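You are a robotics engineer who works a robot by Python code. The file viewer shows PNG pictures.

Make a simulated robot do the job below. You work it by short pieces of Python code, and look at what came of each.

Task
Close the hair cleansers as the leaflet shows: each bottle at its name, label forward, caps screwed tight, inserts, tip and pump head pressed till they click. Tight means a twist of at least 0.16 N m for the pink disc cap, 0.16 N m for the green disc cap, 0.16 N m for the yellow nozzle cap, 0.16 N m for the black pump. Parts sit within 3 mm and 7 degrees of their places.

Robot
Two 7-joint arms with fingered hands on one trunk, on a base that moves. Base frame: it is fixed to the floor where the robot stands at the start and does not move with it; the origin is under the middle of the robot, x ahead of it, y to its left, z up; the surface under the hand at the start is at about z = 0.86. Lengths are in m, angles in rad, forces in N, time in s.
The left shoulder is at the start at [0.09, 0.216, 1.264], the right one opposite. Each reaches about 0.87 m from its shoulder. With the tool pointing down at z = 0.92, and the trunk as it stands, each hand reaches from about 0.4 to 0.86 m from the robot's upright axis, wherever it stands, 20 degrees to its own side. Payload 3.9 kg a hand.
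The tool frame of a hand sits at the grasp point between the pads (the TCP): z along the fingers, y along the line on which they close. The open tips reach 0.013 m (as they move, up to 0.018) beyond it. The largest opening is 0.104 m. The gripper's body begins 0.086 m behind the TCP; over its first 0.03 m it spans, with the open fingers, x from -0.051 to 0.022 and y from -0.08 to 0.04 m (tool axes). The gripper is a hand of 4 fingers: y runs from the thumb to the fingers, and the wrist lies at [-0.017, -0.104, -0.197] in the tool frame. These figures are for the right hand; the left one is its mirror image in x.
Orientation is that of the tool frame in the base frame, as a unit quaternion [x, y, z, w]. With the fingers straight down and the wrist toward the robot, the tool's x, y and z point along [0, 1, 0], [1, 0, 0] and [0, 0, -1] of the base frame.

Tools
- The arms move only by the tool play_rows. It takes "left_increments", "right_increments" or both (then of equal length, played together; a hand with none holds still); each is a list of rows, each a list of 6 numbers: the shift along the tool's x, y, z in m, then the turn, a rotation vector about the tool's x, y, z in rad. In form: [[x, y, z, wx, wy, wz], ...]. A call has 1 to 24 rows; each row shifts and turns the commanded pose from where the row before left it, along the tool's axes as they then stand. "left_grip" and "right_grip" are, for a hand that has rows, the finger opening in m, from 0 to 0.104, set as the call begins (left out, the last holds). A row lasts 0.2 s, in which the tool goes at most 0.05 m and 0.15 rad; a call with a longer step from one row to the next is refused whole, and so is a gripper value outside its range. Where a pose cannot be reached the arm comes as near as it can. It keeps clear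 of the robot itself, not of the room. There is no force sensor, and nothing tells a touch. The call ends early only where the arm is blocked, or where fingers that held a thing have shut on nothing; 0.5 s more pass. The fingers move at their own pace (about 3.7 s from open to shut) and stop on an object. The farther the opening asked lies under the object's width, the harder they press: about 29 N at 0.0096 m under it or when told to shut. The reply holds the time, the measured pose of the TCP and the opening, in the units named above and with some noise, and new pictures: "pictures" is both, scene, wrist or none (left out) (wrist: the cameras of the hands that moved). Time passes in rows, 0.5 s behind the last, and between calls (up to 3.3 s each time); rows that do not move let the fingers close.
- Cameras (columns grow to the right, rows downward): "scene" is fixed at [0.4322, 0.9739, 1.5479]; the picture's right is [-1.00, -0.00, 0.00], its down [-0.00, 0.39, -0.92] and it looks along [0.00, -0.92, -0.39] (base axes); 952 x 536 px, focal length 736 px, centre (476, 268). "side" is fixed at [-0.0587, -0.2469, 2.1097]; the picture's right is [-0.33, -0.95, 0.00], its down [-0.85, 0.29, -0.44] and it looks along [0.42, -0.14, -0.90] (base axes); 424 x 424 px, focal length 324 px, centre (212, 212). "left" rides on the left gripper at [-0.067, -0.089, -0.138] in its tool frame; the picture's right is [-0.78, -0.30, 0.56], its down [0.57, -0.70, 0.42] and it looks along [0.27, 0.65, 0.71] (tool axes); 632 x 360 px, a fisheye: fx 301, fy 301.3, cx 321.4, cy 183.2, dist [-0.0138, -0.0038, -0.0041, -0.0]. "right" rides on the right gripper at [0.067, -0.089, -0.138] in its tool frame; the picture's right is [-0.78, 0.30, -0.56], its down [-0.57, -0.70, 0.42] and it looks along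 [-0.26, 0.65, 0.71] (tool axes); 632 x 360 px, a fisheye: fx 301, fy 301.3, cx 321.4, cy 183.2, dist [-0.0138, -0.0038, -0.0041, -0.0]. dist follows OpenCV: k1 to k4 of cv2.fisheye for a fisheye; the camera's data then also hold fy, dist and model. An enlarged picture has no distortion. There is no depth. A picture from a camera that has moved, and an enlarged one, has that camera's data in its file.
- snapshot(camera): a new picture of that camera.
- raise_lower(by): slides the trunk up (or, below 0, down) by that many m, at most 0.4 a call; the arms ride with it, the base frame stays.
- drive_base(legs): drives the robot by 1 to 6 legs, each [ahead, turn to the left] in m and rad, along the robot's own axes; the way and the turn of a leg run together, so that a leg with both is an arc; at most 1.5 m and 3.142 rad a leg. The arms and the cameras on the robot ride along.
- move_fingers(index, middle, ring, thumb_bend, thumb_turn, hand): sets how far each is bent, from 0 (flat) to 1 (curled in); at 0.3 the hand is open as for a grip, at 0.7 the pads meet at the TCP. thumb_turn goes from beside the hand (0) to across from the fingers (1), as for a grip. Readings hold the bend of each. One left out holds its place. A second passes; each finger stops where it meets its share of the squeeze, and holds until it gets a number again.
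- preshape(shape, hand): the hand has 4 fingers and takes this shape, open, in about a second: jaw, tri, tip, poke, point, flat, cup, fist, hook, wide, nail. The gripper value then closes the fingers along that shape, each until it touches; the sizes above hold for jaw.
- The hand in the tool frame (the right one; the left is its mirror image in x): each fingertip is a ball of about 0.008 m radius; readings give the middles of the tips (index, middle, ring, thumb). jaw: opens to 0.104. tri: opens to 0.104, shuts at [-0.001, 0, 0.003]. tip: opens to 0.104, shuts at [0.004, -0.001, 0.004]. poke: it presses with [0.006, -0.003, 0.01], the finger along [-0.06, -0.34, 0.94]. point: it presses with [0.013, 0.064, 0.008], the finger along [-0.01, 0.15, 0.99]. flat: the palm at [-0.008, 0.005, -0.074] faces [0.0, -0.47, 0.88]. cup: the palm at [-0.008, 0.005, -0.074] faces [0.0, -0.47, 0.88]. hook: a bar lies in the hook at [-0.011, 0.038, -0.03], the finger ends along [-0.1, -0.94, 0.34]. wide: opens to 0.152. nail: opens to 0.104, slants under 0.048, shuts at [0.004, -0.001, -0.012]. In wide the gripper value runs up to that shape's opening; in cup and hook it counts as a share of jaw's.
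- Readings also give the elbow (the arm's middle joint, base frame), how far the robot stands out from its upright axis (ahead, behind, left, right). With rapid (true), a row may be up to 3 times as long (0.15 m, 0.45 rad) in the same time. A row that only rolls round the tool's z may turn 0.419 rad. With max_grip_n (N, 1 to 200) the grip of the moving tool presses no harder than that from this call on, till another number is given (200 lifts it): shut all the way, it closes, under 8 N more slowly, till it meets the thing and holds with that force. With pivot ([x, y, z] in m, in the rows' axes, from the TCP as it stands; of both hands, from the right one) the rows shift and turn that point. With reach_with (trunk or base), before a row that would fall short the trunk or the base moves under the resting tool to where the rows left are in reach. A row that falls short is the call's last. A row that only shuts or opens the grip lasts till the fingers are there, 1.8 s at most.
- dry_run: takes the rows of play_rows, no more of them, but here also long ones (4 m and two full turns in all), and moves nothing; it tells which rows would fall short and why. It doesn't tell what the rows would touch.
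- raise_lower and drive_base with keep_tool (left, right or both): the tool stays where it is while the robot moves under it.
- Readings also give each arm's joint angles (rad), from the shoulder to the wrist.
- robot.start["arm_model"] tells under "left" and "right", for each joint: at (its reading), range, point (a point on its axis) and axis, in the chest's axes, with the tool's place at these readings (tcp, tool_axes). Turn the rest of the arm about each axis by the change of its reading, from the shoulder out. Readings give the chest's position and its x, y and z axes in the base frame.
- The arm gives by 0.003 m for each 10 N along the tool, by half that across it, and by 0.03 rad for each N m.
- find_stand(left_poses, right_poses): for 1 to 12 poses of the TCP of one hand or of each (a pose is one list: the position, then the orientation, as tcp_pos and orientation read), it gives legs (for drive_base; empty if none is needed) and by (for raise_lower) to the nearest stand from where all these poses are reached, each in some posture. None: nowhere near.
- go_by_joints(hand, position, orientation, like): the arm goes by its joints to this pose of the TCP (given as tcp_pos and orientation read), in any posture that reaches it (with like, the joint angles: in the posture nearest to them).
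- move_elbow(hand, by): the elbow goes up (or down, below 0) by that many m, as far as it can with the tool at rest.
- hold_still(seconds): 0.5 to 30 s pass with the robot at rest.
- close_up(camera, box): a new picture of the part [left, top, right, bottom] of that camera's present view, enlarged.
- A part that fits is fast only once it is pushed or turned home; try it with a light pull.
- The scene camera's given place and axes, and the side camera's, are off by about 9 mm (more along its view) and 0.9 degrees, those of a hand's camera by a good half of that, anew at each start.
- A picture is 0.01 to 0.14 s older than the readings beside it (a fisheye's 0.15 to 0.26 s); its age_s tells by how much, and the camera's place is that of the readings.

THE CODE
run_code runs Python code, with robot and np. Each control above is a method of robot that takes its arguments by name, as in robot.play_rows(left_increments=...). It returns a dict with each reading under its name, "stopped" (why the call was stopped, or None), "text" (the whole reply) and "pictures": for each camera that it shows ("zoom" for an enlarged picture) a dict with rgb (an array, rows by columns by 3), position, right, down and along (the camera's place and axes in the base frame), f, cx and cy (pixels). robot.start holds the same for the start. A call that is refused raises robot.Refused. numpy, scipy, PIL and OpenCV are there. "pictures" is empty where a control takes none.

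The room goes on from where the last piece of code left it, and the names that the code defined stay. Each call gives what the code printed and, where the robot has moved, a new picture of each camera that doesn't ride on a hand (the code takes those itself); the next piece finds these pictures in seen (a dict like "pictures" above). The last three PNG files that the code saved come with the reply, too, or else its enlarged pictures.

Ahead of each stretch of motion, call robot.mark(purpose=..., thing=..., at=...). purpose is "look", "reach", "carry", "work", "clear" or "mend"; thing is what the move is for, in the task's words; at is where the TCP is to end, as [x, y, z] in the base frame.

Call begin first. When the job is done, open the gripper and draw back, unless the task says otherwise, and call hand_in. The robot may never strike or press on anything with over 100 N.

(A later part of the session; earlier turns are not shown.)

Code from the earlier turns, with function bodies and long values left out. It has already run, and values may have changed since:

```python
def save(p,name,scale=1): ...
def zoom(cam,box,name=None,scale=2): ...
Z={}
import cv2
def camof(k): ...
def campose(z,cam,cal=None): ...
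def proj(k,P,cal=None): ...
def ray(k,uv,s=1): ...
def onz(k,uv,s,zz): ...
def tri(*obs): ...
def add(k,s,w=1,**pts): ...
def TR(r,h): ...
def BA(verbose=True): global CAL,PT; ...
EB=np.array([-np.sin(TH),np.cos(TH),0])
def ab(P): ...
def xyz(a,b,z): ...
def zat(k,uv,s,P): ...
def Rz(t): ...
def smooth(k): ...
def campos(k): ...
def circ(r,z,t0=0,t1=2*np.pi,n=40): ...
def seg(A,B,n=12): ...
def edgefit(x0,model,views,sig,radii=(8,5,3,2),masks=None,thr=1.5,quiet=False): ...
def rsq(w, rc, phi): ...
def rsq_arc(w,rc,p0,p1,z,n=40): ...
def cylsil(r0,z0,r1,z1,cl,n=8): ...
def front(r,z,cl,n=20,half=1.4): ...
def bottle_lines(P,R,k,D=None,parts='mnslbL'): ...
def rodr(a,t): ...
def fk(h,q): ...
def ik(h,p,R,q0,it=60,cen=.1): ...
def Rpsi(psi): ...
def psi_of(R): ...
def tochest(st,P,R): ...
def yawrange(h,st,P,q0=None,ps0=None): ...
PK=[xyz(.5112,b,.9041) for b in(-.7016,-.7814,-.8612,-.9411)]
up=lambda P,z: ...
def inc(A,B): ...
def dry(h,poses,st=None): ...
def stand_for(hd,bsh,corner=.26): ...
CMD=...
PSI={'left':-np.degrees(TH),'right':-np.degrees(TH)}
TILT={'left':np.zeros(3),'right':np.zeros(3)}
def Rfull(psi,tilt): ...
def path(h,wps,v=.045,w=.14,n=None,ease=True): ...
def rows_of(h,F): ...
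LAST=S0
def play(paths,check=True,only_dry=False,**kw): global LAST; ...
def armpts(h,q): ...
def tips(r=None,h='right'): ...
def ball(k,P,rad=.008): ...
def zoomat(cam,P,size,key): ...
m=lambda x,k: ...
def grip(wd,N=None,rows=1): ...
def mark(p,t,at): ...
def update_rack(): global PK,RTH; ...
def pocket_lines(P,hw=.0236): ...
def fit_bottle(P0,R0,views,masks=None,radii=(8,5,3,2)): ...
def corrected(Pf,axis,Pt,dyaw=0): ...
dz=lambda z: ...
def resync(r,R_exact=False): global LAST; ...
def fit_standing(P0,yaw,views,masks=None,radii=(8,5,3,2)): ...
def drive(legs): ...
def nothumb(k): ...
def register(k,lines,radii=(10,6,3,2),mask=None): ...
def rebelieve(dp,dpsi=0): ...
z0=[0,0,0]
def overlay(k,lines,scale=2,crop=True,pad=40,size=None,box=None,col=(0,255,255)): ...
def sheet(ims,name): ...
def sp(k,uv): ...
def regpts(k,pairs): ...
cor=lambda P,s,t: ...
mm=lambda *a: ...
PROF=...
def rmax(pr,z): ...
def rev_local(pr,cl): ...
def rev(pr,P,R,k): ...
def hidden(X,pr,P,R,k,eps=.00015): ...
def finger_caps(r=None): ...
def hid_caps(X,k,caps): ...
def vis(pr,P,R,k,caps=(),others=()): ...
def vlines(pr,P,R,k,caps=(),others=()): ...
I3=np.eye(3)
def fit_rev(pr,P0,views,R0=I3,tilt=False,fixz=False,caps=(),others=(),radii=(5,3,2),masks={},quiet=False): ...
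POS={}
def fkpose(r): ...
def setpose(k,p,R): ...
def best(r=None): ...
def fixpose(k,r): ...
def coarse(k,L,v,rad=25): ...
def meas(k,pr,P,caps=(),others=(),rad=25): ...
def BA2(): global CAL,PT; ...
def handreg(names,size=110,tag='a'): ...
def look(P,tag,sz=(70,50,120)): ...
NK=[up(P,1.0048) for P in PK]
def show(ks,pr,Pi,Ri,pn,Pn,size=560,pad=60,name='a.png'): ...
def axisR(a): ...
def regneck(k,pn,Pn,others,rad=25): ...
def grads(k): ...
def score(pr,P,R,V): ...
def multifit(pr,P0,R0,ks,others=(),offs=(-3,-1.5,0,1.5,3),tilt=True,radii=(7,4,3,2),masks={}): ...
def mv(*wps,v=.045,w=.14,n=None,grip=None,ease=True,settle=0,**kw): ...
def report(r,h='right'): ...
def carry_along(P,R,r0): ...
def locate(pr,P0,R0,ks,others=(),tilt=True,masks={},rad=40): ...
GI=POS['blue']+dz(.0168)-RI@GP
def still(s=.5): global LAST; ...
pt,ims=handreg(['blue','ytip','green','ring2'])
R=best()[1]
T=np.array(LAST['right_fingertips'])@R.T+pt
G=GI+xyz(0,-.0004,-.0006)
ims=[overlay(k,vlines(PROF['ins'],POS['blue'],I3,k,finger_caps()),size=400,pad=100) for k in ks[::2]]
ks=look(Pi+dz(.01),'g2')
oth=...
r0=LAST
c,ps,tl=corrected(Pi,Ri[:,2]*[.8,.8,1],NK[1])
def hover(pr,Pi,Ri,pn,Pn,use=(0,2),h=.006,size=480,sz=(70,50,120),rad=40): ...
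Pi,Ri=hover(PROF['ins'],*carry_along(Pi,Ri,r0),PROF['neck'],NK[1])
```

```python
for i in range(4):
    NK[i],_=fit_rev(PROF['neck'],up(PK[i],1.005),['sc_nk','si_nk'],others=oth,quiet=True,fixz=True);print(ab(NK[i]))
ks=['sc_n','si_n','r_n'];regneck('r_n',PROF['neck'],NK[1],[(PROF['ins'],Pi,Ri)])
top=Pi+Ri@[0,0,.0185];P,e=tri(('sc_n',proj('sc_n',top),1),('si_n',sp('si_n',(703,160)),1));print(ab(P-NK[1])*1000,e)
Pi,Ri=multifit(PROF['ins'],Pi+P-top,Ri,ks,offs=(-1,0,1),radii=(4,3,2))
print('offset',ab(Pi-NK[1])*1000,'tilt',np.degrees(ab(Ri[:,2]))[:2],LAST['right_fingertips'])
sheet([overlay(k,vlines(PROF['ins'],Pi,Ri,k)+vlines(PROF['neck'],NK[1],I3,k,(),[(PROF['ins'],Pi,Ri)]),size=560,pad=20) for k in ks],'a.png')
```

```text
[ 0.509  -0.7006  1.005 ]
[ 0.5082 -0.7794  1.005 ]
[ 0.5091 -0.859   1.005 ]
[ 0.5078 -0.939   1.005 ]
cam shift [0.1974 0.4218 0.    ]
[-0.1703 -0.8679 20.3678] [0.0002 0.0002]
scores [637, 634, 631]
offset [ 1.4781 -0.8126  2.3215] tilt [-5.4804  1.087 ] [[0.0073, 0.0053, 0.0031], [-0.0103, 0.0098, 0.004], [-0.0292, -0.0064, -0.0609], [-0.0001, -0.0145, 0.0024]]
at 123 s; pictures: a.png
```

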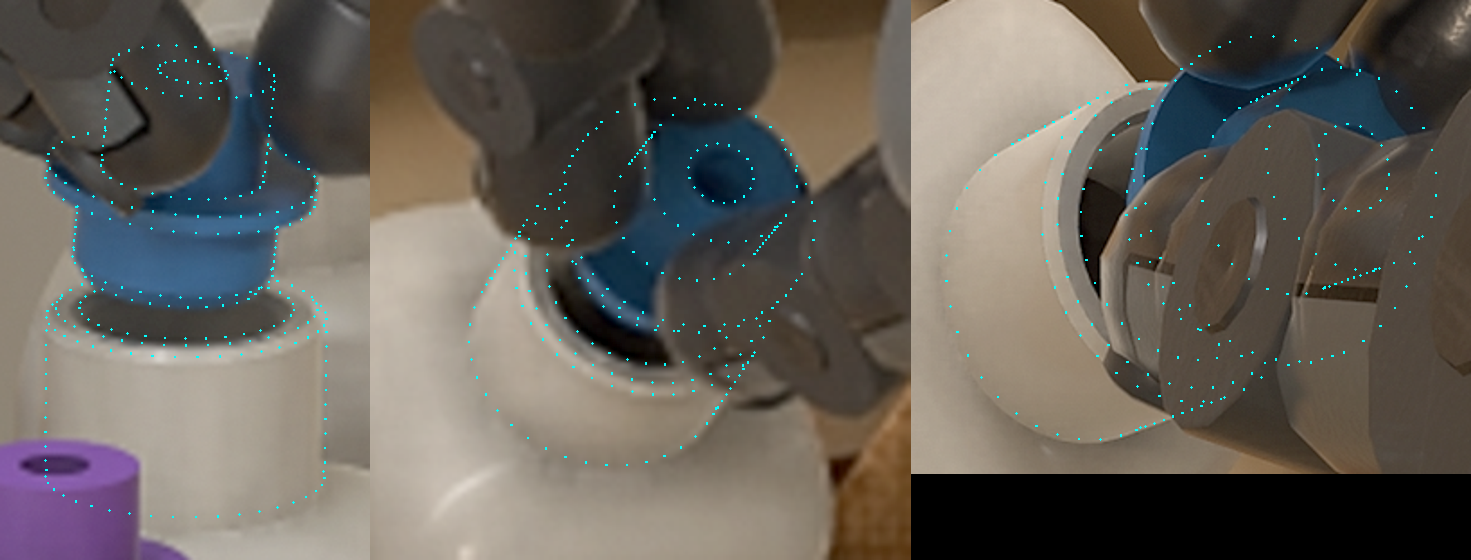

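```python
NK[1]=NK[1]+xyz(.0003,-.0002,-.0005)
c,ps,tl=corrected(Pi,Ri[:,2],NK[1]);r0=LAST
play({'right':np.r_[path('right',[(c+dz(.0025),ps,tl)],n=2),[np.r_[c+dz(h),ps,tl] for h in(.001,-.001,-.003,-.005)]]})
Pi,Ri=carry_along(Pi,Ri,r0);print('expected',ab(Pi-NK[1])*1000)
ks=look(NK[1]+dz(.004),'n')
show(ks,PROF['ins'],NK[1]-dz(.005),I3,PROF['neck'],NK[1],size=420)
```

```text
t=124.4 stop=None ab=[ 0.5093 -0.7752  1.0222] psi=20.0 err=[0.5 0.6 0.1] rot=[ 1.4 -1.6  1. ] grip=0.0038 elbow=[ 0.14 -0.69  1.08] q=[-0.86  0.36  1.52  1.96  1.33 -1.58 -0.44]
expected [-0.0567 -0.0987 -4.896 ]
at 124 s; pictures: scene, side, a.png
```

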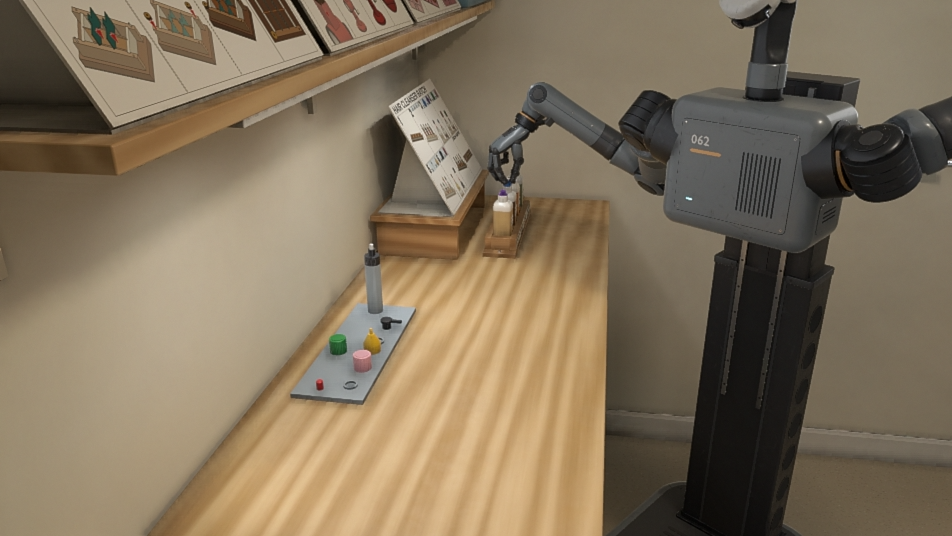

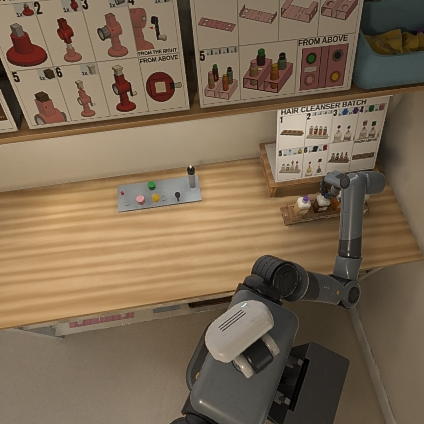

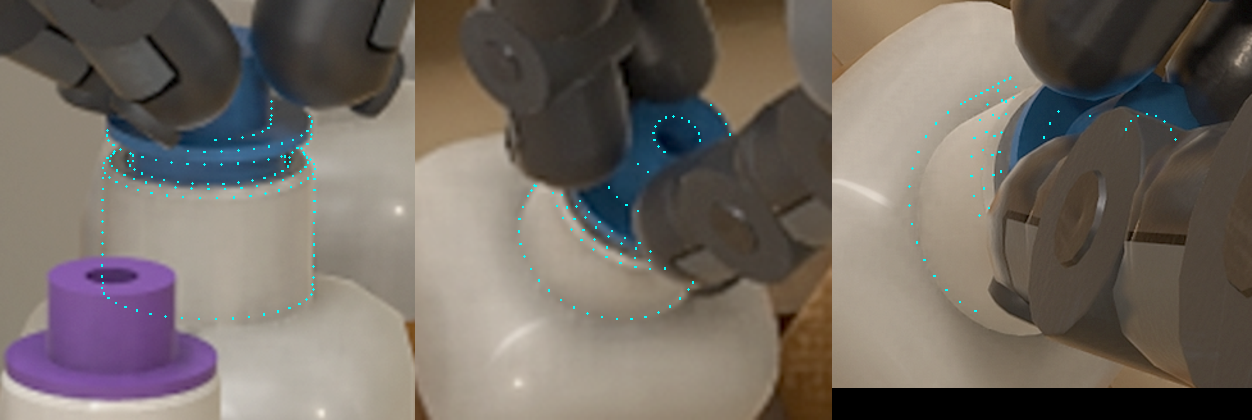

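```python
mark('work','blue insert',c-dz(.012))
mv((c-dz(.016),ps,tl),v=.002,ease=False,settle=1);print(LAST['right_fingertips'])
zoomat('scene',NK[1]+dz(.004),70,'sc_a')
mv((c-dz(.005),ps,tl),v=.003,ease=False,settle=1)
zoomat('scene',NK[1]+dz(.004),70,'sc_b')
show(['sc_a','sc_b'],PROF['ins'],NK[1]-dz(.008),I3,PROF['neck'],NK[1],size=450)
```

```text
t=126.1 stop=None ab=[ 0.5093 -0.7752  1.0166] psi=20.0 err=[0.5 0.5 5.5] rot=[-4.3 -8.9  0.3] grip=0.007 elbow=[ 0.14 -0.68  1.08] q=[-0.85  0.35  1.51  1.96  1.32 -1.57 -0.46]
[[0.0074, 0.0037, 0.0013], [-0.0113, 0.0089, 0.003], [-0.0299, -0.0037, -0.0643], [0.0011, -0.0142, 0.0034]]
t=127.6 stop=None ab=[ 0.5094 -0.7759  1.0226] psi=19.9 err=[ 0.5 -0.2  0.4] rot=[ 0.9 -2.   3.1] grip=0.0055 elbow=[ 0.14 -0.69  1.08] q=[-0.86  0.36  1.52  1.96  1.33 -1.58 -0.44]
at 128 s; pictures: scene, side, a.png
```

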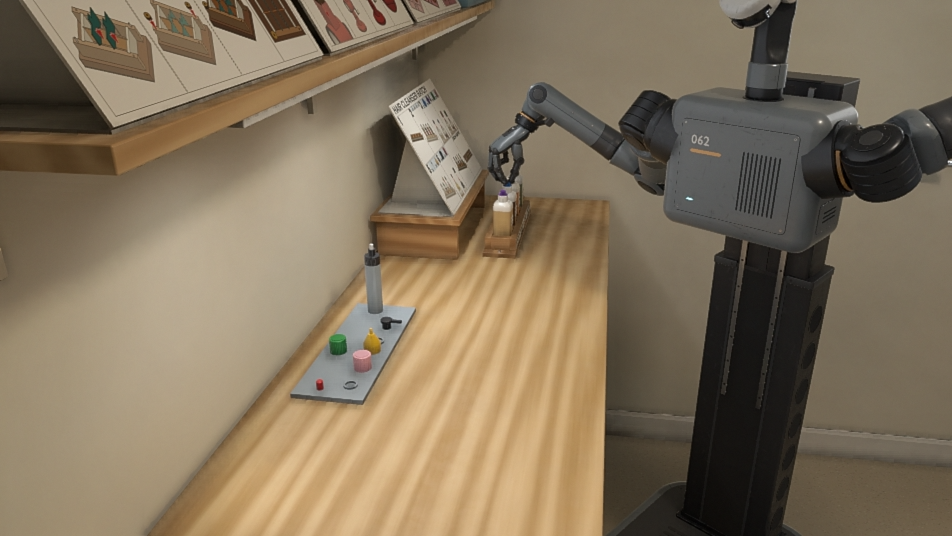

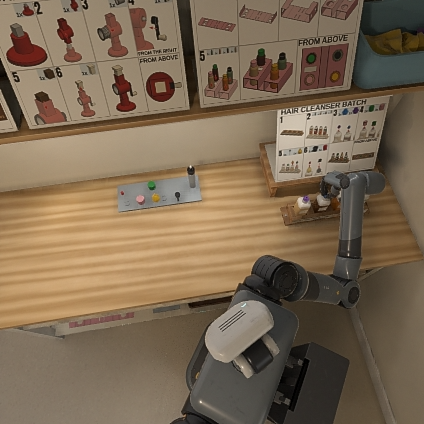

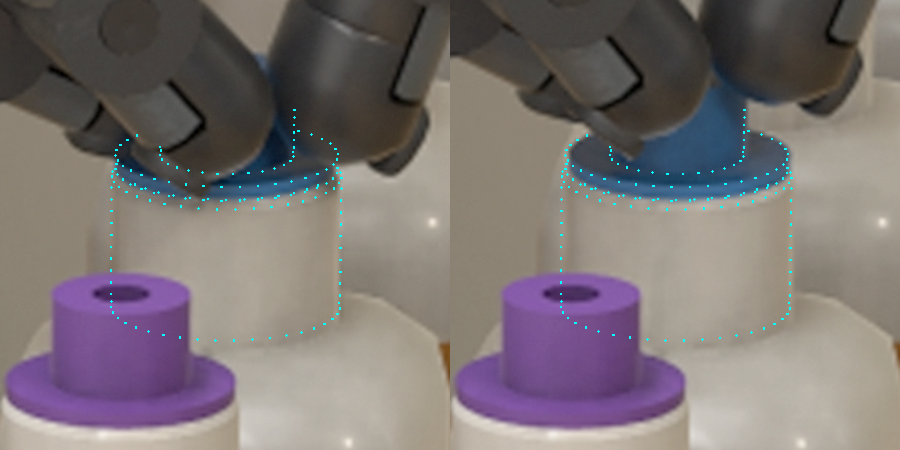

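```python
mark('clear','blue insert',c+dz(.03))
grip(.026)
CP=np.array([-.0005,.0005,.0036]);GI=POS['pink']+dz(.017)-Rpsi(45)@CP
mark('reach','pink disc cap',GI)
mv((c+dz(.03),20,z0),(xyz(.54,-.70,1.075),20,z0),(xyz(.61,-.45,1.08),28),(xyz(.645,-.2,1.06),40),(GI+dz(.09)+xyz(-.004,-.01,0),45),(GI+dz(.03),45),v=.046,grip=.052);still()
pt,ims=handreg(['pink','red','ring1']);print('true-cmd',ab(pt-CMD['right'][0])*1000)
R=best()[1];T=np.array(LAST['right_fingertips'])@R.T+pt;zoomat('scene',pt-dz(.015),110,'sc_h12');print(LAST['right_fingertips'])
sheet(ims+[overlay('sc_h12',[ball('sc_h12',t) for t in T[[0,1,3]]]+vlines(PROF['cap'],POS['pink'],I3,'sc_h12'),size=400,pad=20)],'a.png')
for i in(0,1,2,3):
    print(i,dry('right',[(xyz(.62,-.3,1.09),Rpsi(45)),(xyz(.56,-.6,1.09),Rpsi(45))]+[(up(NK[i],1.015),Rpsi(p_)) for p_ in(60,80,100,120,140,160,180,120,60,0,-40,-80,-110,-130,-150,-170,-190)])[:150])
```

```text
t=129.0 stop=None ab=[ 0.5093 -0.7757  1.0228] psi=19.9 err=[0.5 0.  0.7] rot=[ 0.7 -2.7  2.4] grip=0.0264 elbow=[ 0.14 -0.69  1.08] q=[-0.86  0.36  1.52  1.96  1.33 -1.58 -0.44]
   tips [[0.0094, 0.0209, 0.0039], [-0.0109, 0.0214, 0.0041], [-0.0298, -0.0068, -0.0553], [0.0007, -0.0207, 0.003]]
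t=133.4 stop=None ab=[ 0.6738 -0.0524  0.922 ] psi=44.6 err=[0.9 0.  0.9] rot=[ 0.3 -0.4  6.1] grip=0.0503 elbow=[ 0.45 -0.45  1.1 ] q=[ 0.47  0.93 -0.44  1.52  0.66 -1.07  0.62]
t=133.9 stop=None ab=[ 0.6736 -0.0528  0.9214] psi=45.2 err=[ 0.8 -0.4  0.3] rot=[ 1.  -1.5 -2.7] grip=0.0503 elbow=[ 0.45 -0.45  1.1 ] q=[ 0.47  0.93 -0.44  1.52  0.67 -1.07  0.61]
shift [0.1684 1.2191 0.385 ] res [np.float64(0.29), np.float64(0.03), np.float64(0.35)]
true-cmd [0.9221 0.8128 0.6498]
[[0.0105, 0.034, 0.0039], [-0.011, 0.0336, 0.0043], [-0.0298, -0.0064, -0.0535], [-0.0011, -0.0334, 0.0031]]
0 right hand would fall short: row 7, 8, 9, 10, 15, 16, 17, 18, 19 (row 7: joint 1, 6 at its end (1 is at the shoulder); short by 0.001 m and 0.052 rad;
1 right hand would fall short: row 7, 8, 9, 10, 16, 17, 18, 19 (row 7: joint 1, 6 at its end (1 is at the shoulder); short by 0.002 m and 0.332 rad; ano
2 right hand would fall short: row 6, 7, 8, 9, 10, 11, 12, 13, 14, 15, 16, 17, 18, 19 (row 6: joint 1, 6 at its end (1 is at the shoulder); short by 0.0
3 right hand would fall short: row 3, 4, 5, 6, 7, 8, 9, 10, 11, 19 (row 3: the arm is stretched; short by 0.013 m and 0.017 rad; no clear posture reache
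at 134 s; pictures: scene, side, a.png
```

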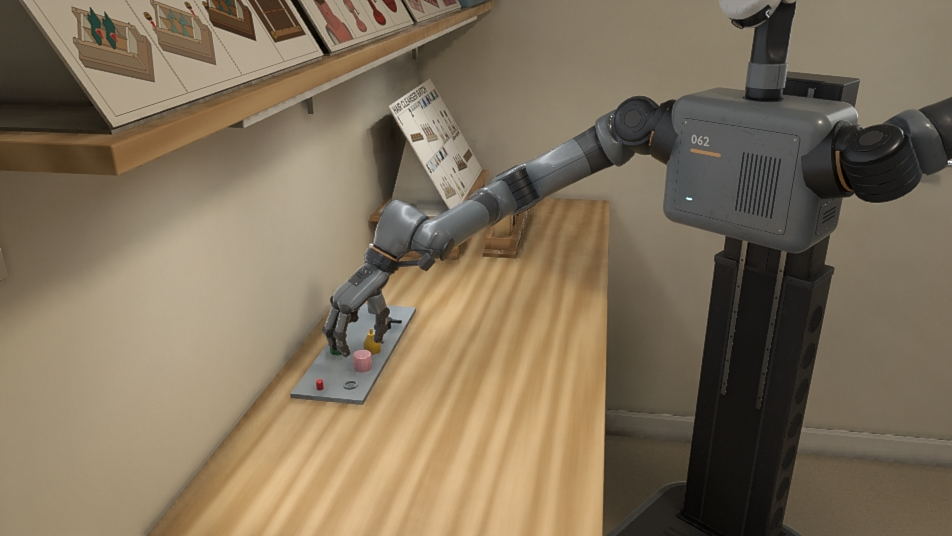

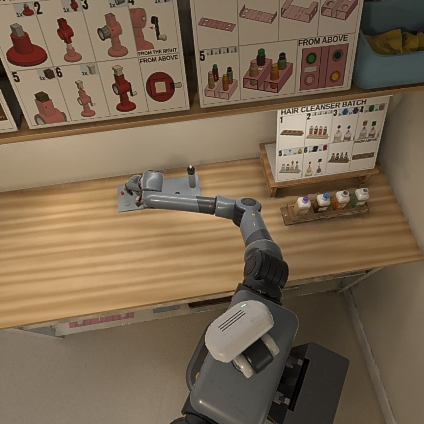

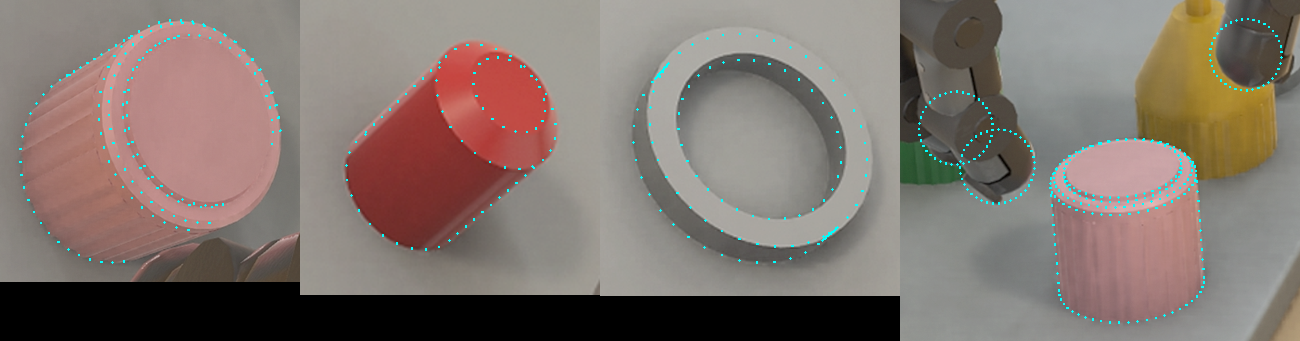

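```python
G=GI+xyz(-.0007,-.0006,-.0012)
mv((G,45,z0),v=.01)
r=grip(0,12,2);r0=LAST;assert .02<r['right_grip_width']<.035
PROF['neckins']=np.r_[PROF['neck'][:3],mm((11.6,0),(11.6,1.5),(7,1.5),(7,10.5),(3,10.5))]
NK[0][2]=1.0046
c,ps,tl=corrected(POS['pink']-xyz(.0007,.0006,.001),[0,0,1.],NK[0],60)
mark('carry','pink disc cap',c-dz(.01))
mv((G+dz(.06),47),(G+dz(.15)+xyz(-.02,-.04,0),52),(xyz(.625,-.25,1.085),62),(xyz(.58,-.48,1.09),78),(xyz(.52,-.68,1.075),100),(c+dz(.03),105),(c+dz(.014),105),v=.045);still()
Pi,Ri=hover(PROF['cap'],*carry_along(POS['pink'],I3,r0),PROF['neckins'],NK[0],sz=(110,60,140))
```

```text
t=135.2 stop=None ab=[ 0.6726 -0.0527  0.8911] psi=45.2 err=[0.5 0.3 1.1] rot=[ 0.7 -1.  -3.4] grip=0.0503 elbow=[ 0.44 -0.44  1.09] q=[ 0.45  0.89 -0.47  1.48  0.63 -1.01  0.61]
t=137.5 stop=None ab=[ 0.6727 -0.0526  0.8912] psi=45.2 err=[0.5 0.4 1.2] rot=[-0.1 -0.6 -3.4] grip=0.0228 elbow=[ 0.44 -0.44  1.09] q=[ 0.45  0.89 -0.47  1.48  0.63 -1.01  0.61]
   tips [[0.009, 0.0184, 0.0035], [-0.0112, 0.0186, 0.0045], [-0.0303, -0.0075, -0.0616], [-0.0001, -0.0214, 0.0025]]
t=142.0 stop=None ab=[ 0.5096 -0.7015  1.0383] psi=105.1 err=[ 1.  -0.3 -0.7] rot=[ 2.3 -0.8 -2.3] grip=0.023 elbow=[ 0.21 -0.73  1.17] q=[-1.01  0.75  1.36  1.68  1.94 -1.99 -1.54]
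t=142.5 stop=None ab=[ 0.5094 -0.7014  1.0386] psi=105.1 err=[ 0.7 -0.1 -0.4] rot=[ 3.6  0.4 -1.4] grip=0.023 elbow=[ 0.21 -0.73  1.17] q=[-1.01  0.75  1.36  1.68  1.94 -1.99 -1.54]
cam shift [-0.7535  2.5405  0.    ]
coarse [-1.9    -2.2372  5.9109] [0.2353 0.2353]
scores [346, 331, 320]
offset [-1.0546 -2.2721  8.6785] tilt [ 0.0532 -1.5992]
at 143 s; pictures: scene, side, a.png
```

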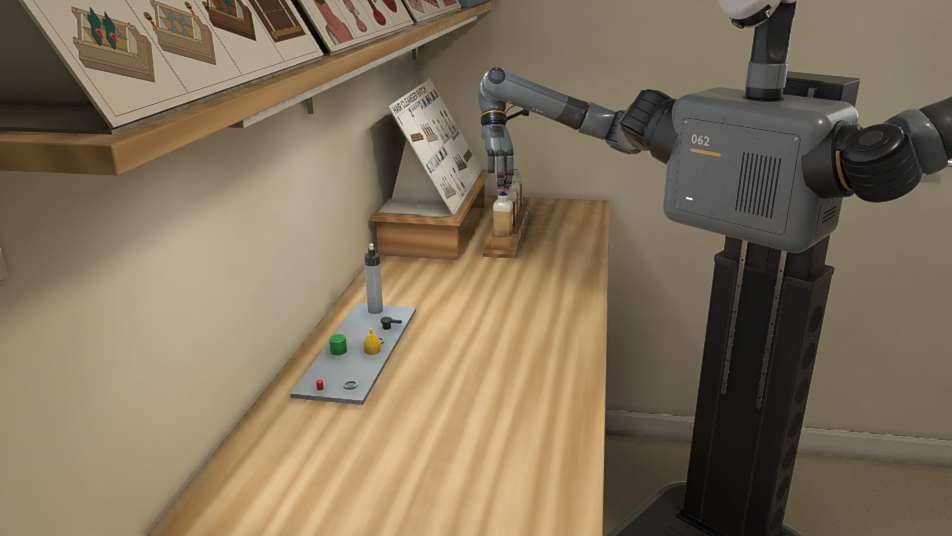

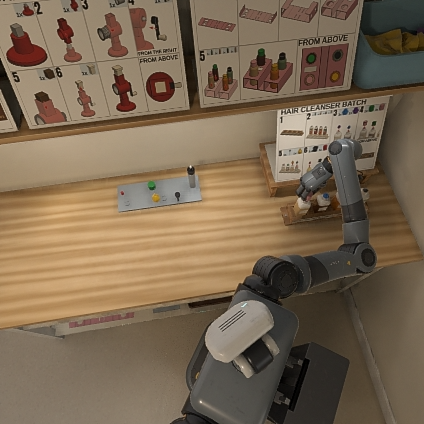

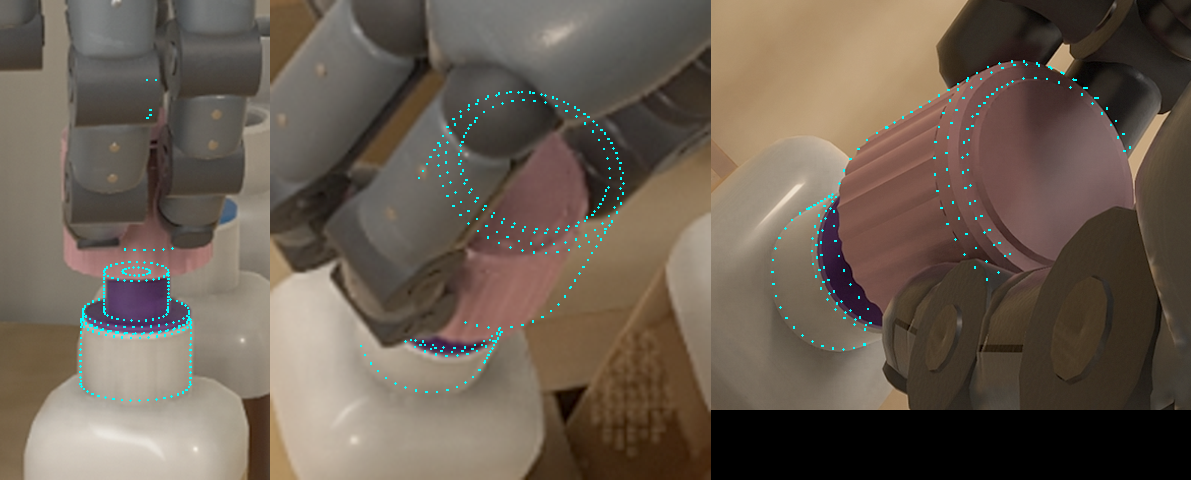

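```python
ks=['sc_n','si_n','r_n'];Pi,Ri=carry_along(POS['pink'],I3,r0);print('pred',ab(Pi-NK[0])*1000)
def colmask(k,test,grow=5):
    from scipy.ndimage import binary_dilation,binary_opening
    hsv=cv2.cvtColor(cv2.GaussianBlur(Z[k]['rgb'],(0,0),1.2),cv2.COLOR_RGB2HSV).astype(int);m=binary_dilation(binary_opening(test(hsv[...,0],hsv[...,1],hsv[...,2]),iterations=2),iterations=grow);H,W=m.shape
    return lambda uv:m[np.clip(uv[:,1].astype(int),0,H-1),np.clip(uv[:,0].astype(int),0,W-1)]
COL={'pink':lambda h,s,v:((h<7)|(h>170))&(s>70),'green':lambda h,s,v:(h>42)&(h<80)&(s>110),'yel':lambda h,s,v:(h>14)&(h<28)&(s>195),'red':lambda h,s,v:((h<6)|(h>172))&(s>160)}
def colfit(pr,P,R,ks,col,radii=(10,7,4,3,2),others=(),tilt=True):
    return fit_rev(pr,P,ks,R,tilt=tilt,others=others,radii=radii,masks={k:colmask(k,COL[col],7) for k in ks})
Pi,Ri=colfit(PROF['cap'],Pi,Ri,ks,'pink')
print('offset',ab(Pi-NK[0])*1000,'tilt',np.degrees(ab(Ri[:,2]))[:2])
def show2(ks,pr,Pi,Ri,pn,Pn,size=520,pad=25):
    sheet([overlay(k,vlines(pr,Pi,Ri,k)+vlines(pn,Pn,I3,k,(),[(pr,Pi,Ri)]),size=size,pad=pad) for k in ks],'a.png')
show2(ks,PROF['cap'],Pi,Ri,PROF['neckins'],NK[0])
```

```text
pred [ 0.6704  0.0297 13.3206]
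  fit n 173 med px 0.53
offset [-0.7862  1.8776 13.8923] tilt [ 1.765  -1.3759]
at 143 s; pictures: a.png
```

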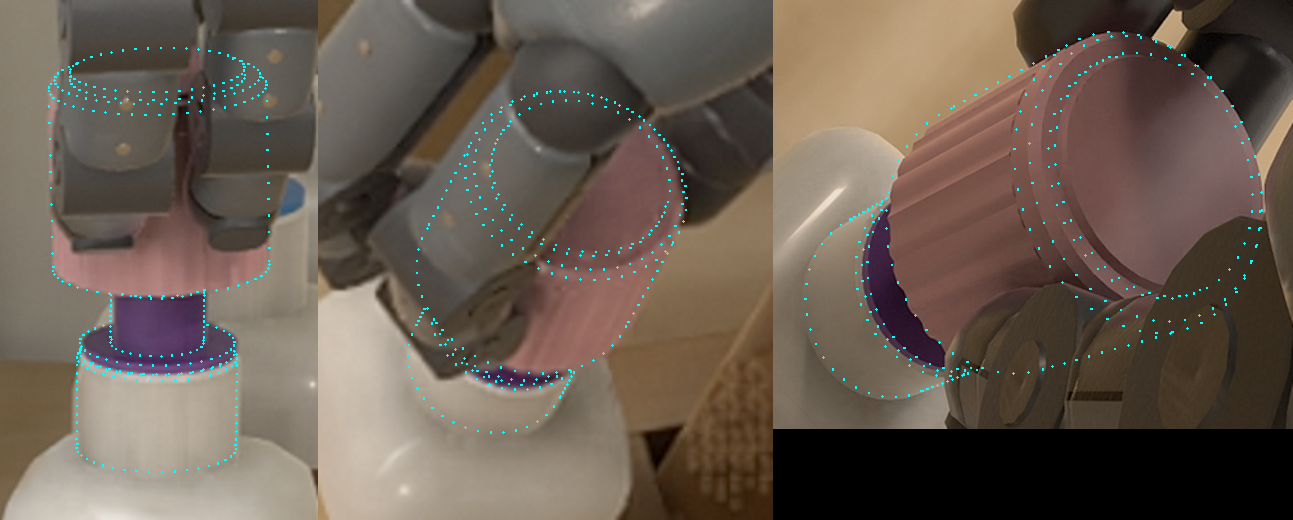

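```python
c,ps,tl=corrected(Pi-xyz(0,.0003,0),Ri[:,2]*[.8,.8,1],NK[0],-3);r0=LAST
play({'right':np.array([np.r_[c+dz(h),ps,tl] for h in(.010,.006,.003,0,-.003,-.006,-.008)])});still()
Pi,Ri=carry_along(Pi,Ri,r0);print('pred',ab(Pi-NK[0])*1000)
ks=look(NK[0]+dz(.004),'n',(110,60,140))
Pi,Ri=colfit(PROF['cap'],Pi,Ri,ks[:2],'pink',radii=(7,4,3,2));print('offset',ab(Pi-NK[0])*1000,'tilt',np.degrees(ab(Ri[:,2]))[:2])
show2(ks,PROF['cap'],Pi,Ri,PROF['neck'],NK[0],size=420)
```

```text
t=144.1 stop=None ab=[ 0.5096 -0.7022  1.0175] psi=102.0 err=[0.7 0.2 0.4] rot=[ 1.8 -1.1 -1.1] grip=0.0237 elbow=[ 0.2  -0.73  1.16] q=[-1.    0.7   1.32  1.72  1.88 -1.92 -1.54]
t=144.6 stop=None ab=[ 0.5095 -0.7021  1.0176] psi=102.0 err=[0.6 0.3 0.4] rot=[-0.2 -1.2 -1.1] grip=0.0237 elbow=[ 0.2  -0.73  1.16] q=[-1.    0.7   1.32  1.72  1.88 -1.92 -1.54]
pred [-0.0769  0.8314 -7.1682]
  fit n 130 med px 0.39
offset [-0.3905  0.2411 -6.7067] tilt [-0.1541 -0.644 ]
at 145 s; pictures: scene, side, a.png
```

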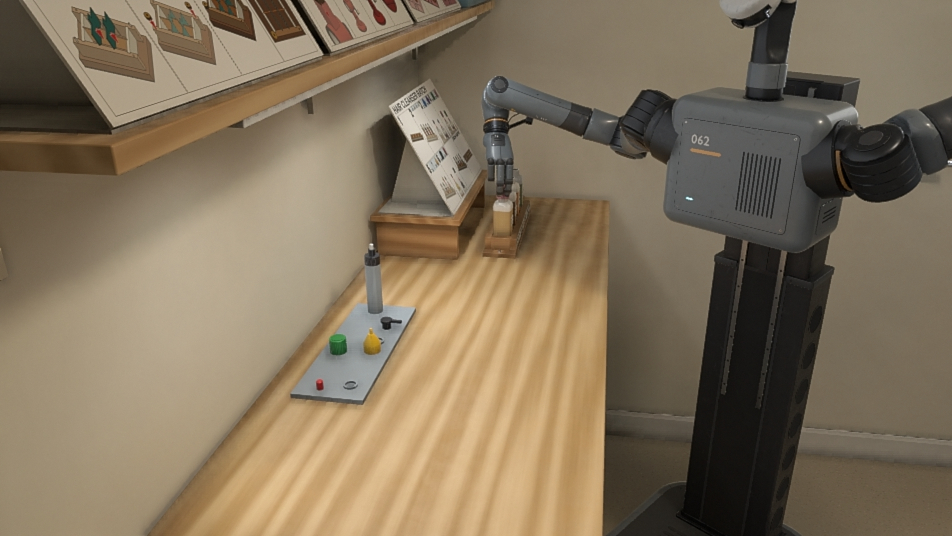

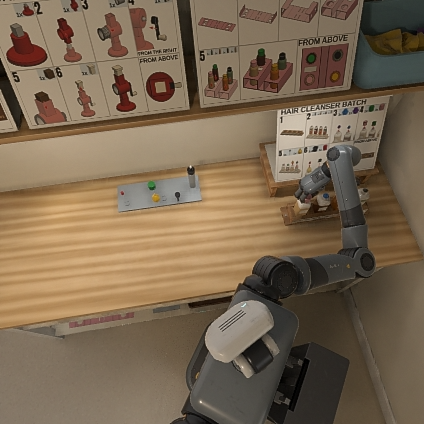

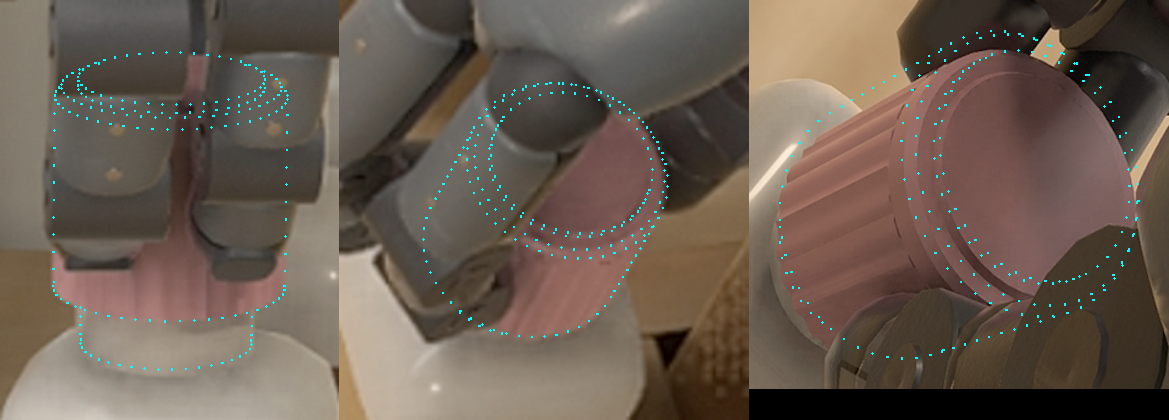

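```python
mv((c-dz(.0125),ps,tl),n=3,ease=False);still()
def capstate(pr,col,N,h0,size=400,use=(0,),sz=(110,60,140),pic=True):
    ks=look(N+dz(.004),'n',sz);k='sc_n';best_=None;mk=colmask(k,COL[col],7)
    for h in h0:
        P,R=fit_rev(pr,N+dz(h),[k],radii=(6,4,3,2),masks={k:mk},quiet=True);v=vis(pr,P,R,k)&mk(proj(k,np.concatenate(rev(pr,P,R,k))));s=score(pr,P,R,{k:v})
        if best_ is None or s>best_[0]: best_=(s,P)
    c_=campos(k);d=best_[1]-c_;P=c_+d*((N-c_)@EB)/(d@EB);print('cap offset',ab(P-N)*1000)
    if pic: sheet([overlay(k,vlines(pr,P,I3,k),size=size,pad=50) for k in ks],'a.png')
    return P
P=capstate(PROF['cap'],'pink',NK[0],(-.007,-.009,-.011))
```

```text
t=145.6 stop=None ab=[ 0.5095 -0.7025  1.0172] psi=102.1 err=[ 0.7 -0.1  4.5] rot=[ 2.3 -3.5 -1.2] grip=0.0241 elbow=[ 0.21 -0.73  1.16] q=[-0.99  0.7   1.32  1.71  1.88 -1.92 -1.55]
t=146.1 stop=None ab=[ 0.5096 -0.7025  1.017 ] psi=102.1 err=[ 0.8 -0.1  4.4] rot=[ 2.2 -3.4 -1.2] grip=0.0241 elbow=[ 0.21 -0.73  1.16] q=[-0.99  0.7   1.32  1.71  1.88 -1.92 -1.55]
cap offset [-0.2841 -0.     -6.527 ]
at 146 s; pictures: scene, side, a.png
```

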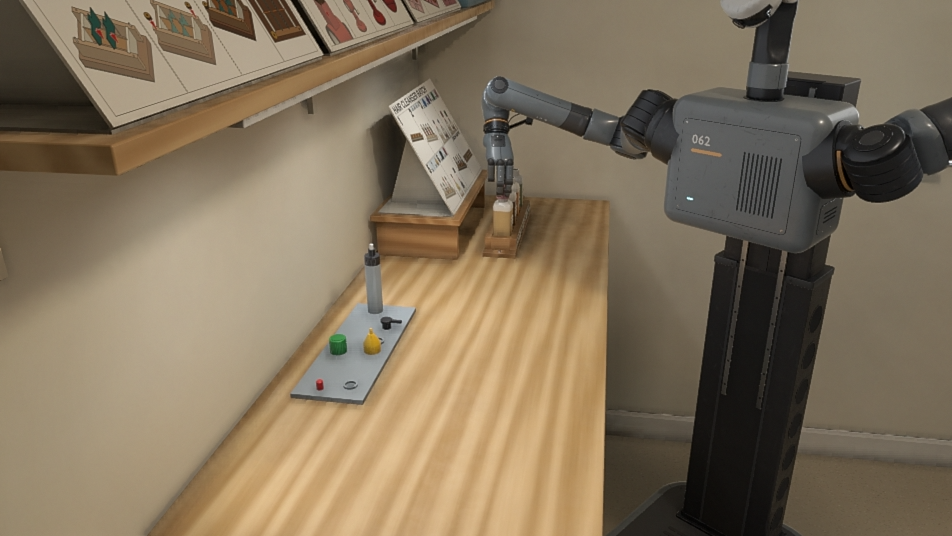

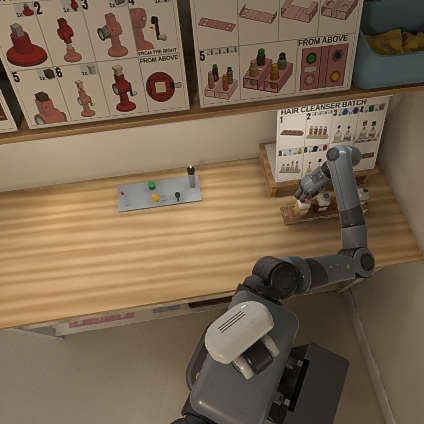

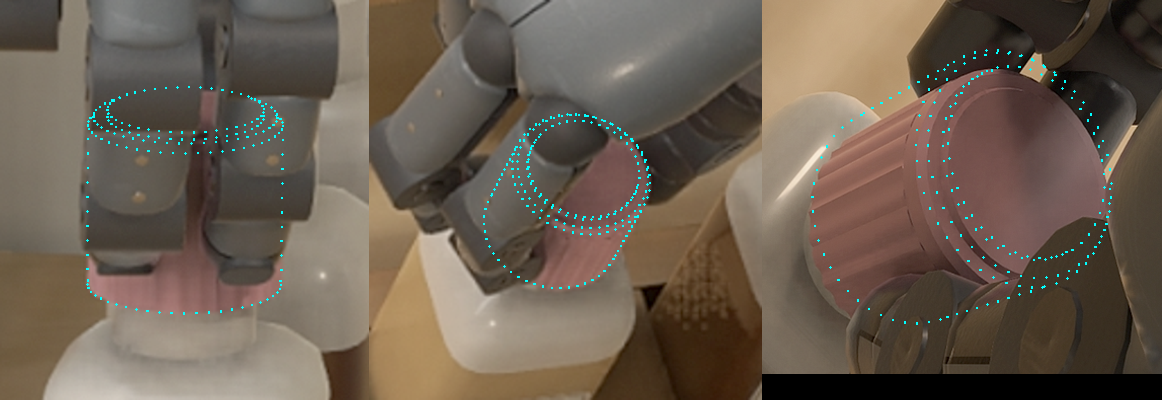

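```python
PV=np.array([-.0011,0,.0035])
def turn(to,down=0,w=.148,tl=None,pv=None,**kw):
    p,R=CMD['right'];pv=PV if pv is None else pv;c_=p+R@pv;p0=PSI['right'];t0=TILT['right'];t1=t0 if tl is None else np.array(tl,float)
    n=int(np.ceil(abs(np.radians(to-p0))/w));F=[]
    for s in np.arange(1,n+1)/n:
        ps_=p0+(to-p0)*s;t_=t0+(t1-t0)*s;F.append(np.r_[c_-dz(down*s)-Rfull(ps_,t_)@pv,ps_,t_])
    for part in np.array_split(np.array(F),int(np.ceil(n/24))): r=play({'right':part},**kw)
    return r
mark('work','pink disc cap',CMD['right'][0])
turn(-95,-.001,only_dry=True)
try: turn(-95,-.001)
except RuntimeError as e:
    print(str(e)[:200])
    if 'short' in str(e): turn(-78,-.001)
still();print(LAST['right_fingertips'],LAST.get("right joints allow a turn about the tool's z of"))
P=capstate(PROF['cap'],'pink',NK[0],(-.007,-.009,-.011))
```

```text
24 rows every row is in reach
t=151.4 stop=None ab=[ 0.5109 -0.7031  1.0148] psi=-95.0 err=[-0.3 -0.7  1.2] rot=[-7.   2.6  0.5] grip=0.0241 elbow=[ 0.19 -0.73  1.18] q=[-1.15  0.71  0.96  2.26  0.78 -2.01  2.16]
t=151.9 stop=None ab=[ 0.5109 -0.7032  1.0147] psi=-95.2 err=[-0.2 -0.8  1. ] rot=[-10.8   0.2   2.8] grip=0.0237 elbow=[ 0.18 -0.74  1.18] q=[-1.15  0.71  0.95  2.26  0.78 -2.02  2.16]
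[[0.0082, 0.0188, 0.0031], [-0.0112, 0.017, 0.0043], [-0.0302, -0.0035, -0.0638], [0.0004, -0.022, 0.0028]] None
cap offset [ 1.6101 -0.     -8.6755]
at 152 s; pictures: scene, side, a.png
```

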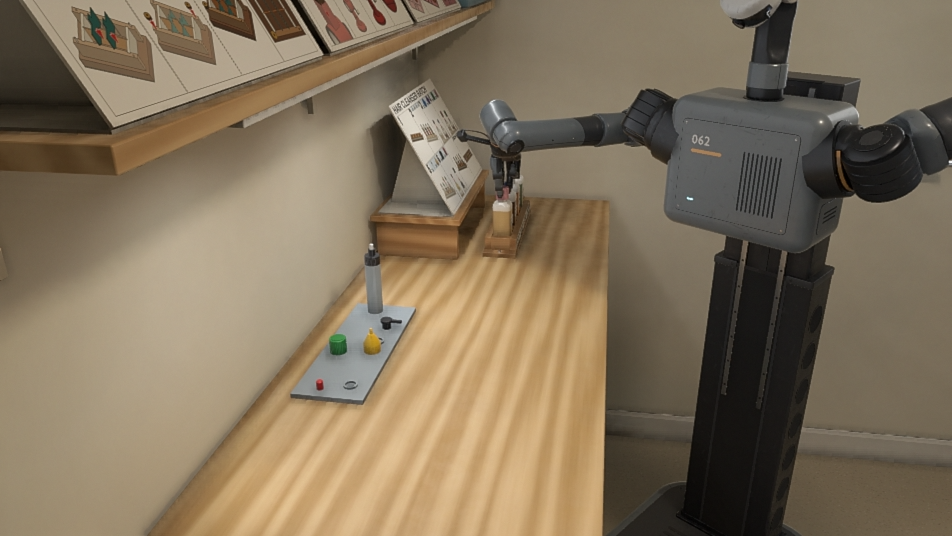

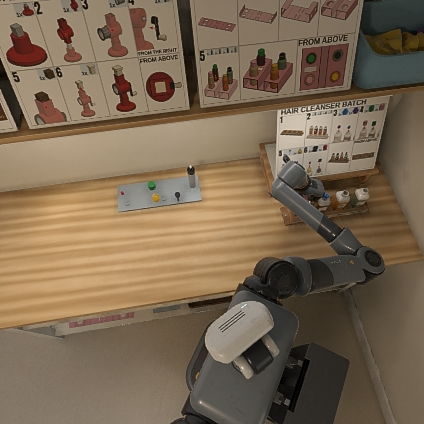

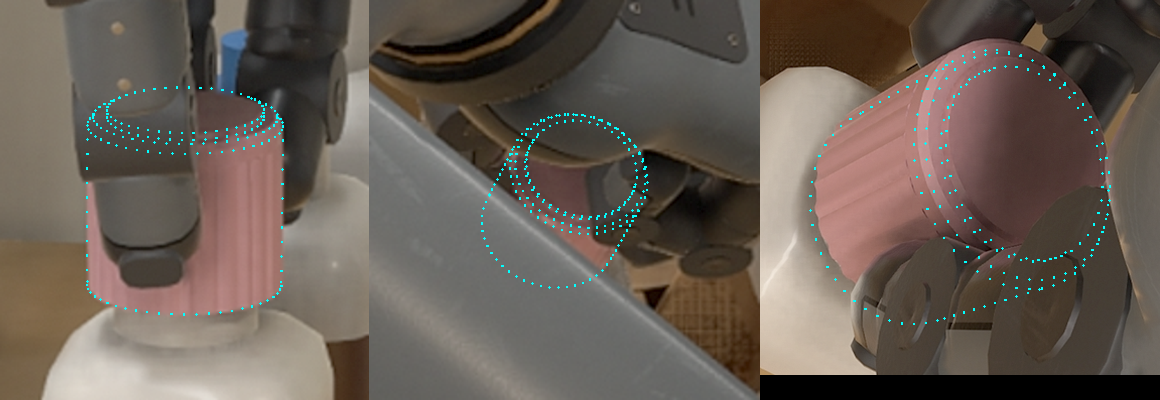

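```python
PV=np.array([-.0004,0,.0035])
def windback(to,shift=np.zeros(3),op=.046,w=.3):
    grip(op);p=CMD['right'][0]+shift;p0=PSI['right']+6;n=int(np.ceil(np.radians(to-p0)/w))
    F=np.array([np.r_[p,s,0,0,0] for s in np.linspace(p0,to,n+1)])
    return play({'right':F})
windback(100,xyz(-.0013,0,.0005))
grip(0,16,2)
turn(-20,.002);still();print(LAST['right_fingertips'])
P=capstate(PROF['cap'],'pink',NK[0],(-.009,-.011))
```

```text
t=153.4 stop=None ab=[ 0.5127 -0.7028  1.0128] psi=-95.0 err=[ 1.5 -0.3 -0.9] rot=[-5.9  2.  -0.8] grip=0.0461 elbow=[ 0.19 -0.73  1.18] q=[-1.14  0.71  0.95  2.26  0.78 -2.01  2.16]
   tips [[0.0096, 0.03, 0.0039], [-0.0109, 0.031, 0.0041], [-0.0313, -0.0071, -0.0549], [0.0006, -0.0319, 0.0029]]
t=156.5 stop=None ab=[ 0.5104 -0.7027  1.0138] psi=100.4 err=[ 0.6 -0.3 -0.3] rot=[-3.4 -3.  -6.9] grip=0.0461 elbow=[ 0.21 -0.72  1.14] q=[-0.92  0.69  1.34  1.69  1.85 -1.98 -1.5 ]
t=158.4 stop=None ab=[ 0.5112 -0.7026  1.0135] psi=100.2 err=[ 1.3 -0.2 -0.7] rot=[-4.2 -5.  -3.2] grip=0.0246 elbow=[ 0.21 -0.72  1.14] q=[-0.92  0.69  1.34  1.69  1.85 -1.98 -1.5 ]
   tips [[0.009, 0.0201, 0.0036], [-0.0103, 0.0166, 0.0035], [-0.0303, -0.0072, -0.0602], [-0.0006, -0.0199, 0.002]]
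t=162.0 stop=None ab=[ 0.5124 -0.7008  1.0129] psi=-19.9 err=[2.  1.2 0.8] rot=[-4.4  4.5 -2.4] grip=0.0239 elbow=[ 0.11 -0.63  1.03] q=[-0.72  0.12  1.28  2.39  0.62 -1.54  0.37]
t=162.5 stop=None ab=[ 0.5125 -0.7009  1.0128] psi=-19.7 err=[2.1 1.1 0.7] rot=[-3.5  3.5 -4.7] grip=0.0239 elbow=[ 0.11 -0.63  1.03] q=[-0.72  0.13  1.28  2.39  0.62 -1.54  0.37]
[[0.0094, 0.0213, 0.0036], [-0.0103, 0.0166, 0.0035], [-0.03, -0.0042, -0.0647], [0.002, -0.0203, 0.0033]]
cap offset [  0.4423  -0.     -10.6671]
at 162 s; pictures: scene, side, a.png
```

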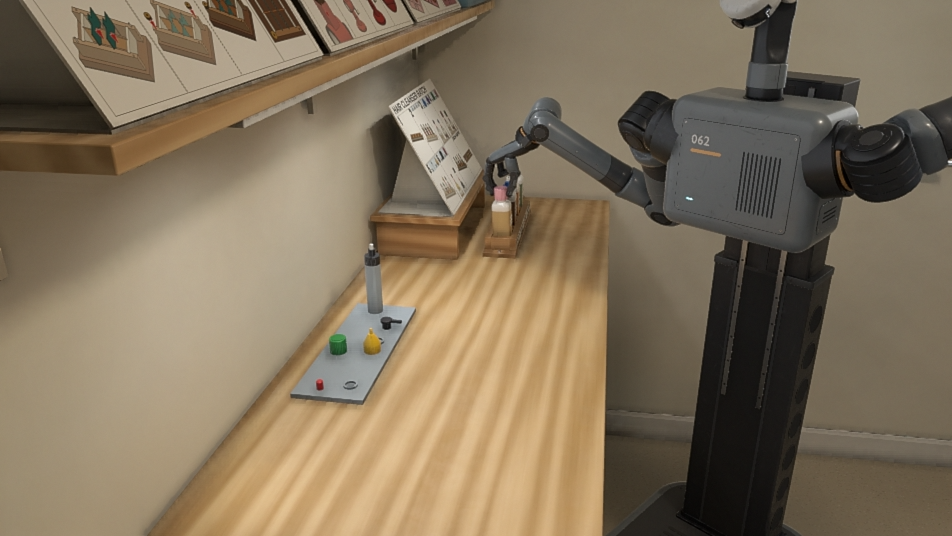

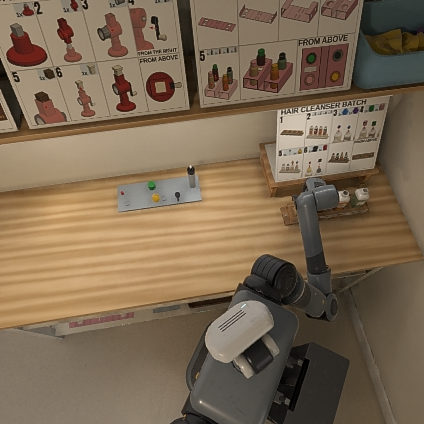

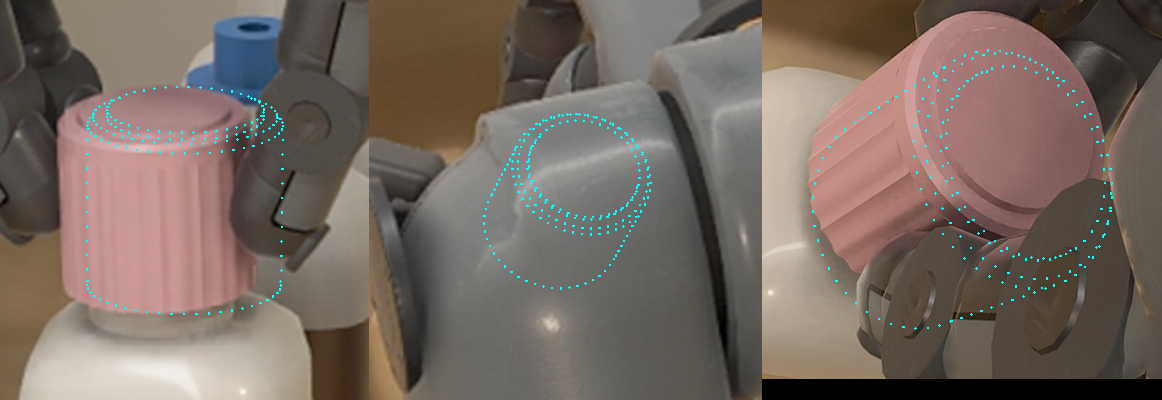

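```python
def collocate(pr,P0,R0,ks,col,rad=50,tilt=True,others=()):
    mid=P0+R0@[0,0,pr[-1,1]*.4];ob=[]
    for k in ks:
        hsv=cv2.cvtColor(Z[k]['rgb'],cv2.COLOR_RGB2HSV).astype(int);m=COL[col](hsv[...,0],hsv[...,1],hsv[...,2]).astype(np.float32)
        uv=proj(k,np.concatenate(rev(pr,P0,R0,k)));t=np.zeros_like(m);cv2.fillConvexPoly(t,cv2.convexHull(np.round(uv).astype(np.int32)),1)
        cc=cv2.matchTemplate(np.pad(m,rad),t,cv2.TM_CCORR);yy,xx=np.nonzero(cc>cc.max()*.997);ob.append((k,proj(k,mid)+[xx.mean()-rad,yy.mean()-rad],1))
    P=tri(*ob)[0] if len(ks)>1 else (lambda c,d:c+d*((mid-c)@EB)/(d@EB))(*ray(*ob[0]))
    return colfit(pr,P0+P-mid,R0,ks,col,radii=(7,4,3,2),tilt=tilt,others=others)
def tipcentre():
    T=np.array(LAST['right_fingertips'])[[0,1,3],:2];A=2*(T[1:]-T[0]);return np.linalg.solve(A,(T[1:]**2).sum(1)-(T[0]**2).sum())
def capstate(pr,col,N,h,size=380,sz=(110,60,140),fresh=True):
    ks=look(N+dz(.004),'n',sz) if fresh else ['sc_n','si_n','r_n']
    if fresh: Z['r_n']['position']=Z['r_n']['position']+BIAS
    P,R=collocate(pr,N+dz(h),I3,ks[::2],col,tilt=False);print('cap offset',ab(P-N)*1000,'in tool',best()[1].T@(P-best()[0]-BIAS)*1000,'tipcentre',tipcentre()*1000)
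    sheet([overlay(k,vlines(pr,P,I3,k),size=size,pad=50) for k in ks],'a.png');return P
BIAS=xyz(-.001,.0015,0)
P=capstate(PROF['cap'],'pink',NK[0],-.010)
```

```text
fit n 186 med px 0.61
cap offset [ 4.8981  3.8235 -9.6152] in tool [ 3.1827  1.3354 17.861 ] tipcentre [3.8743 0.8248]
at 162 s; pictures: a.png
```

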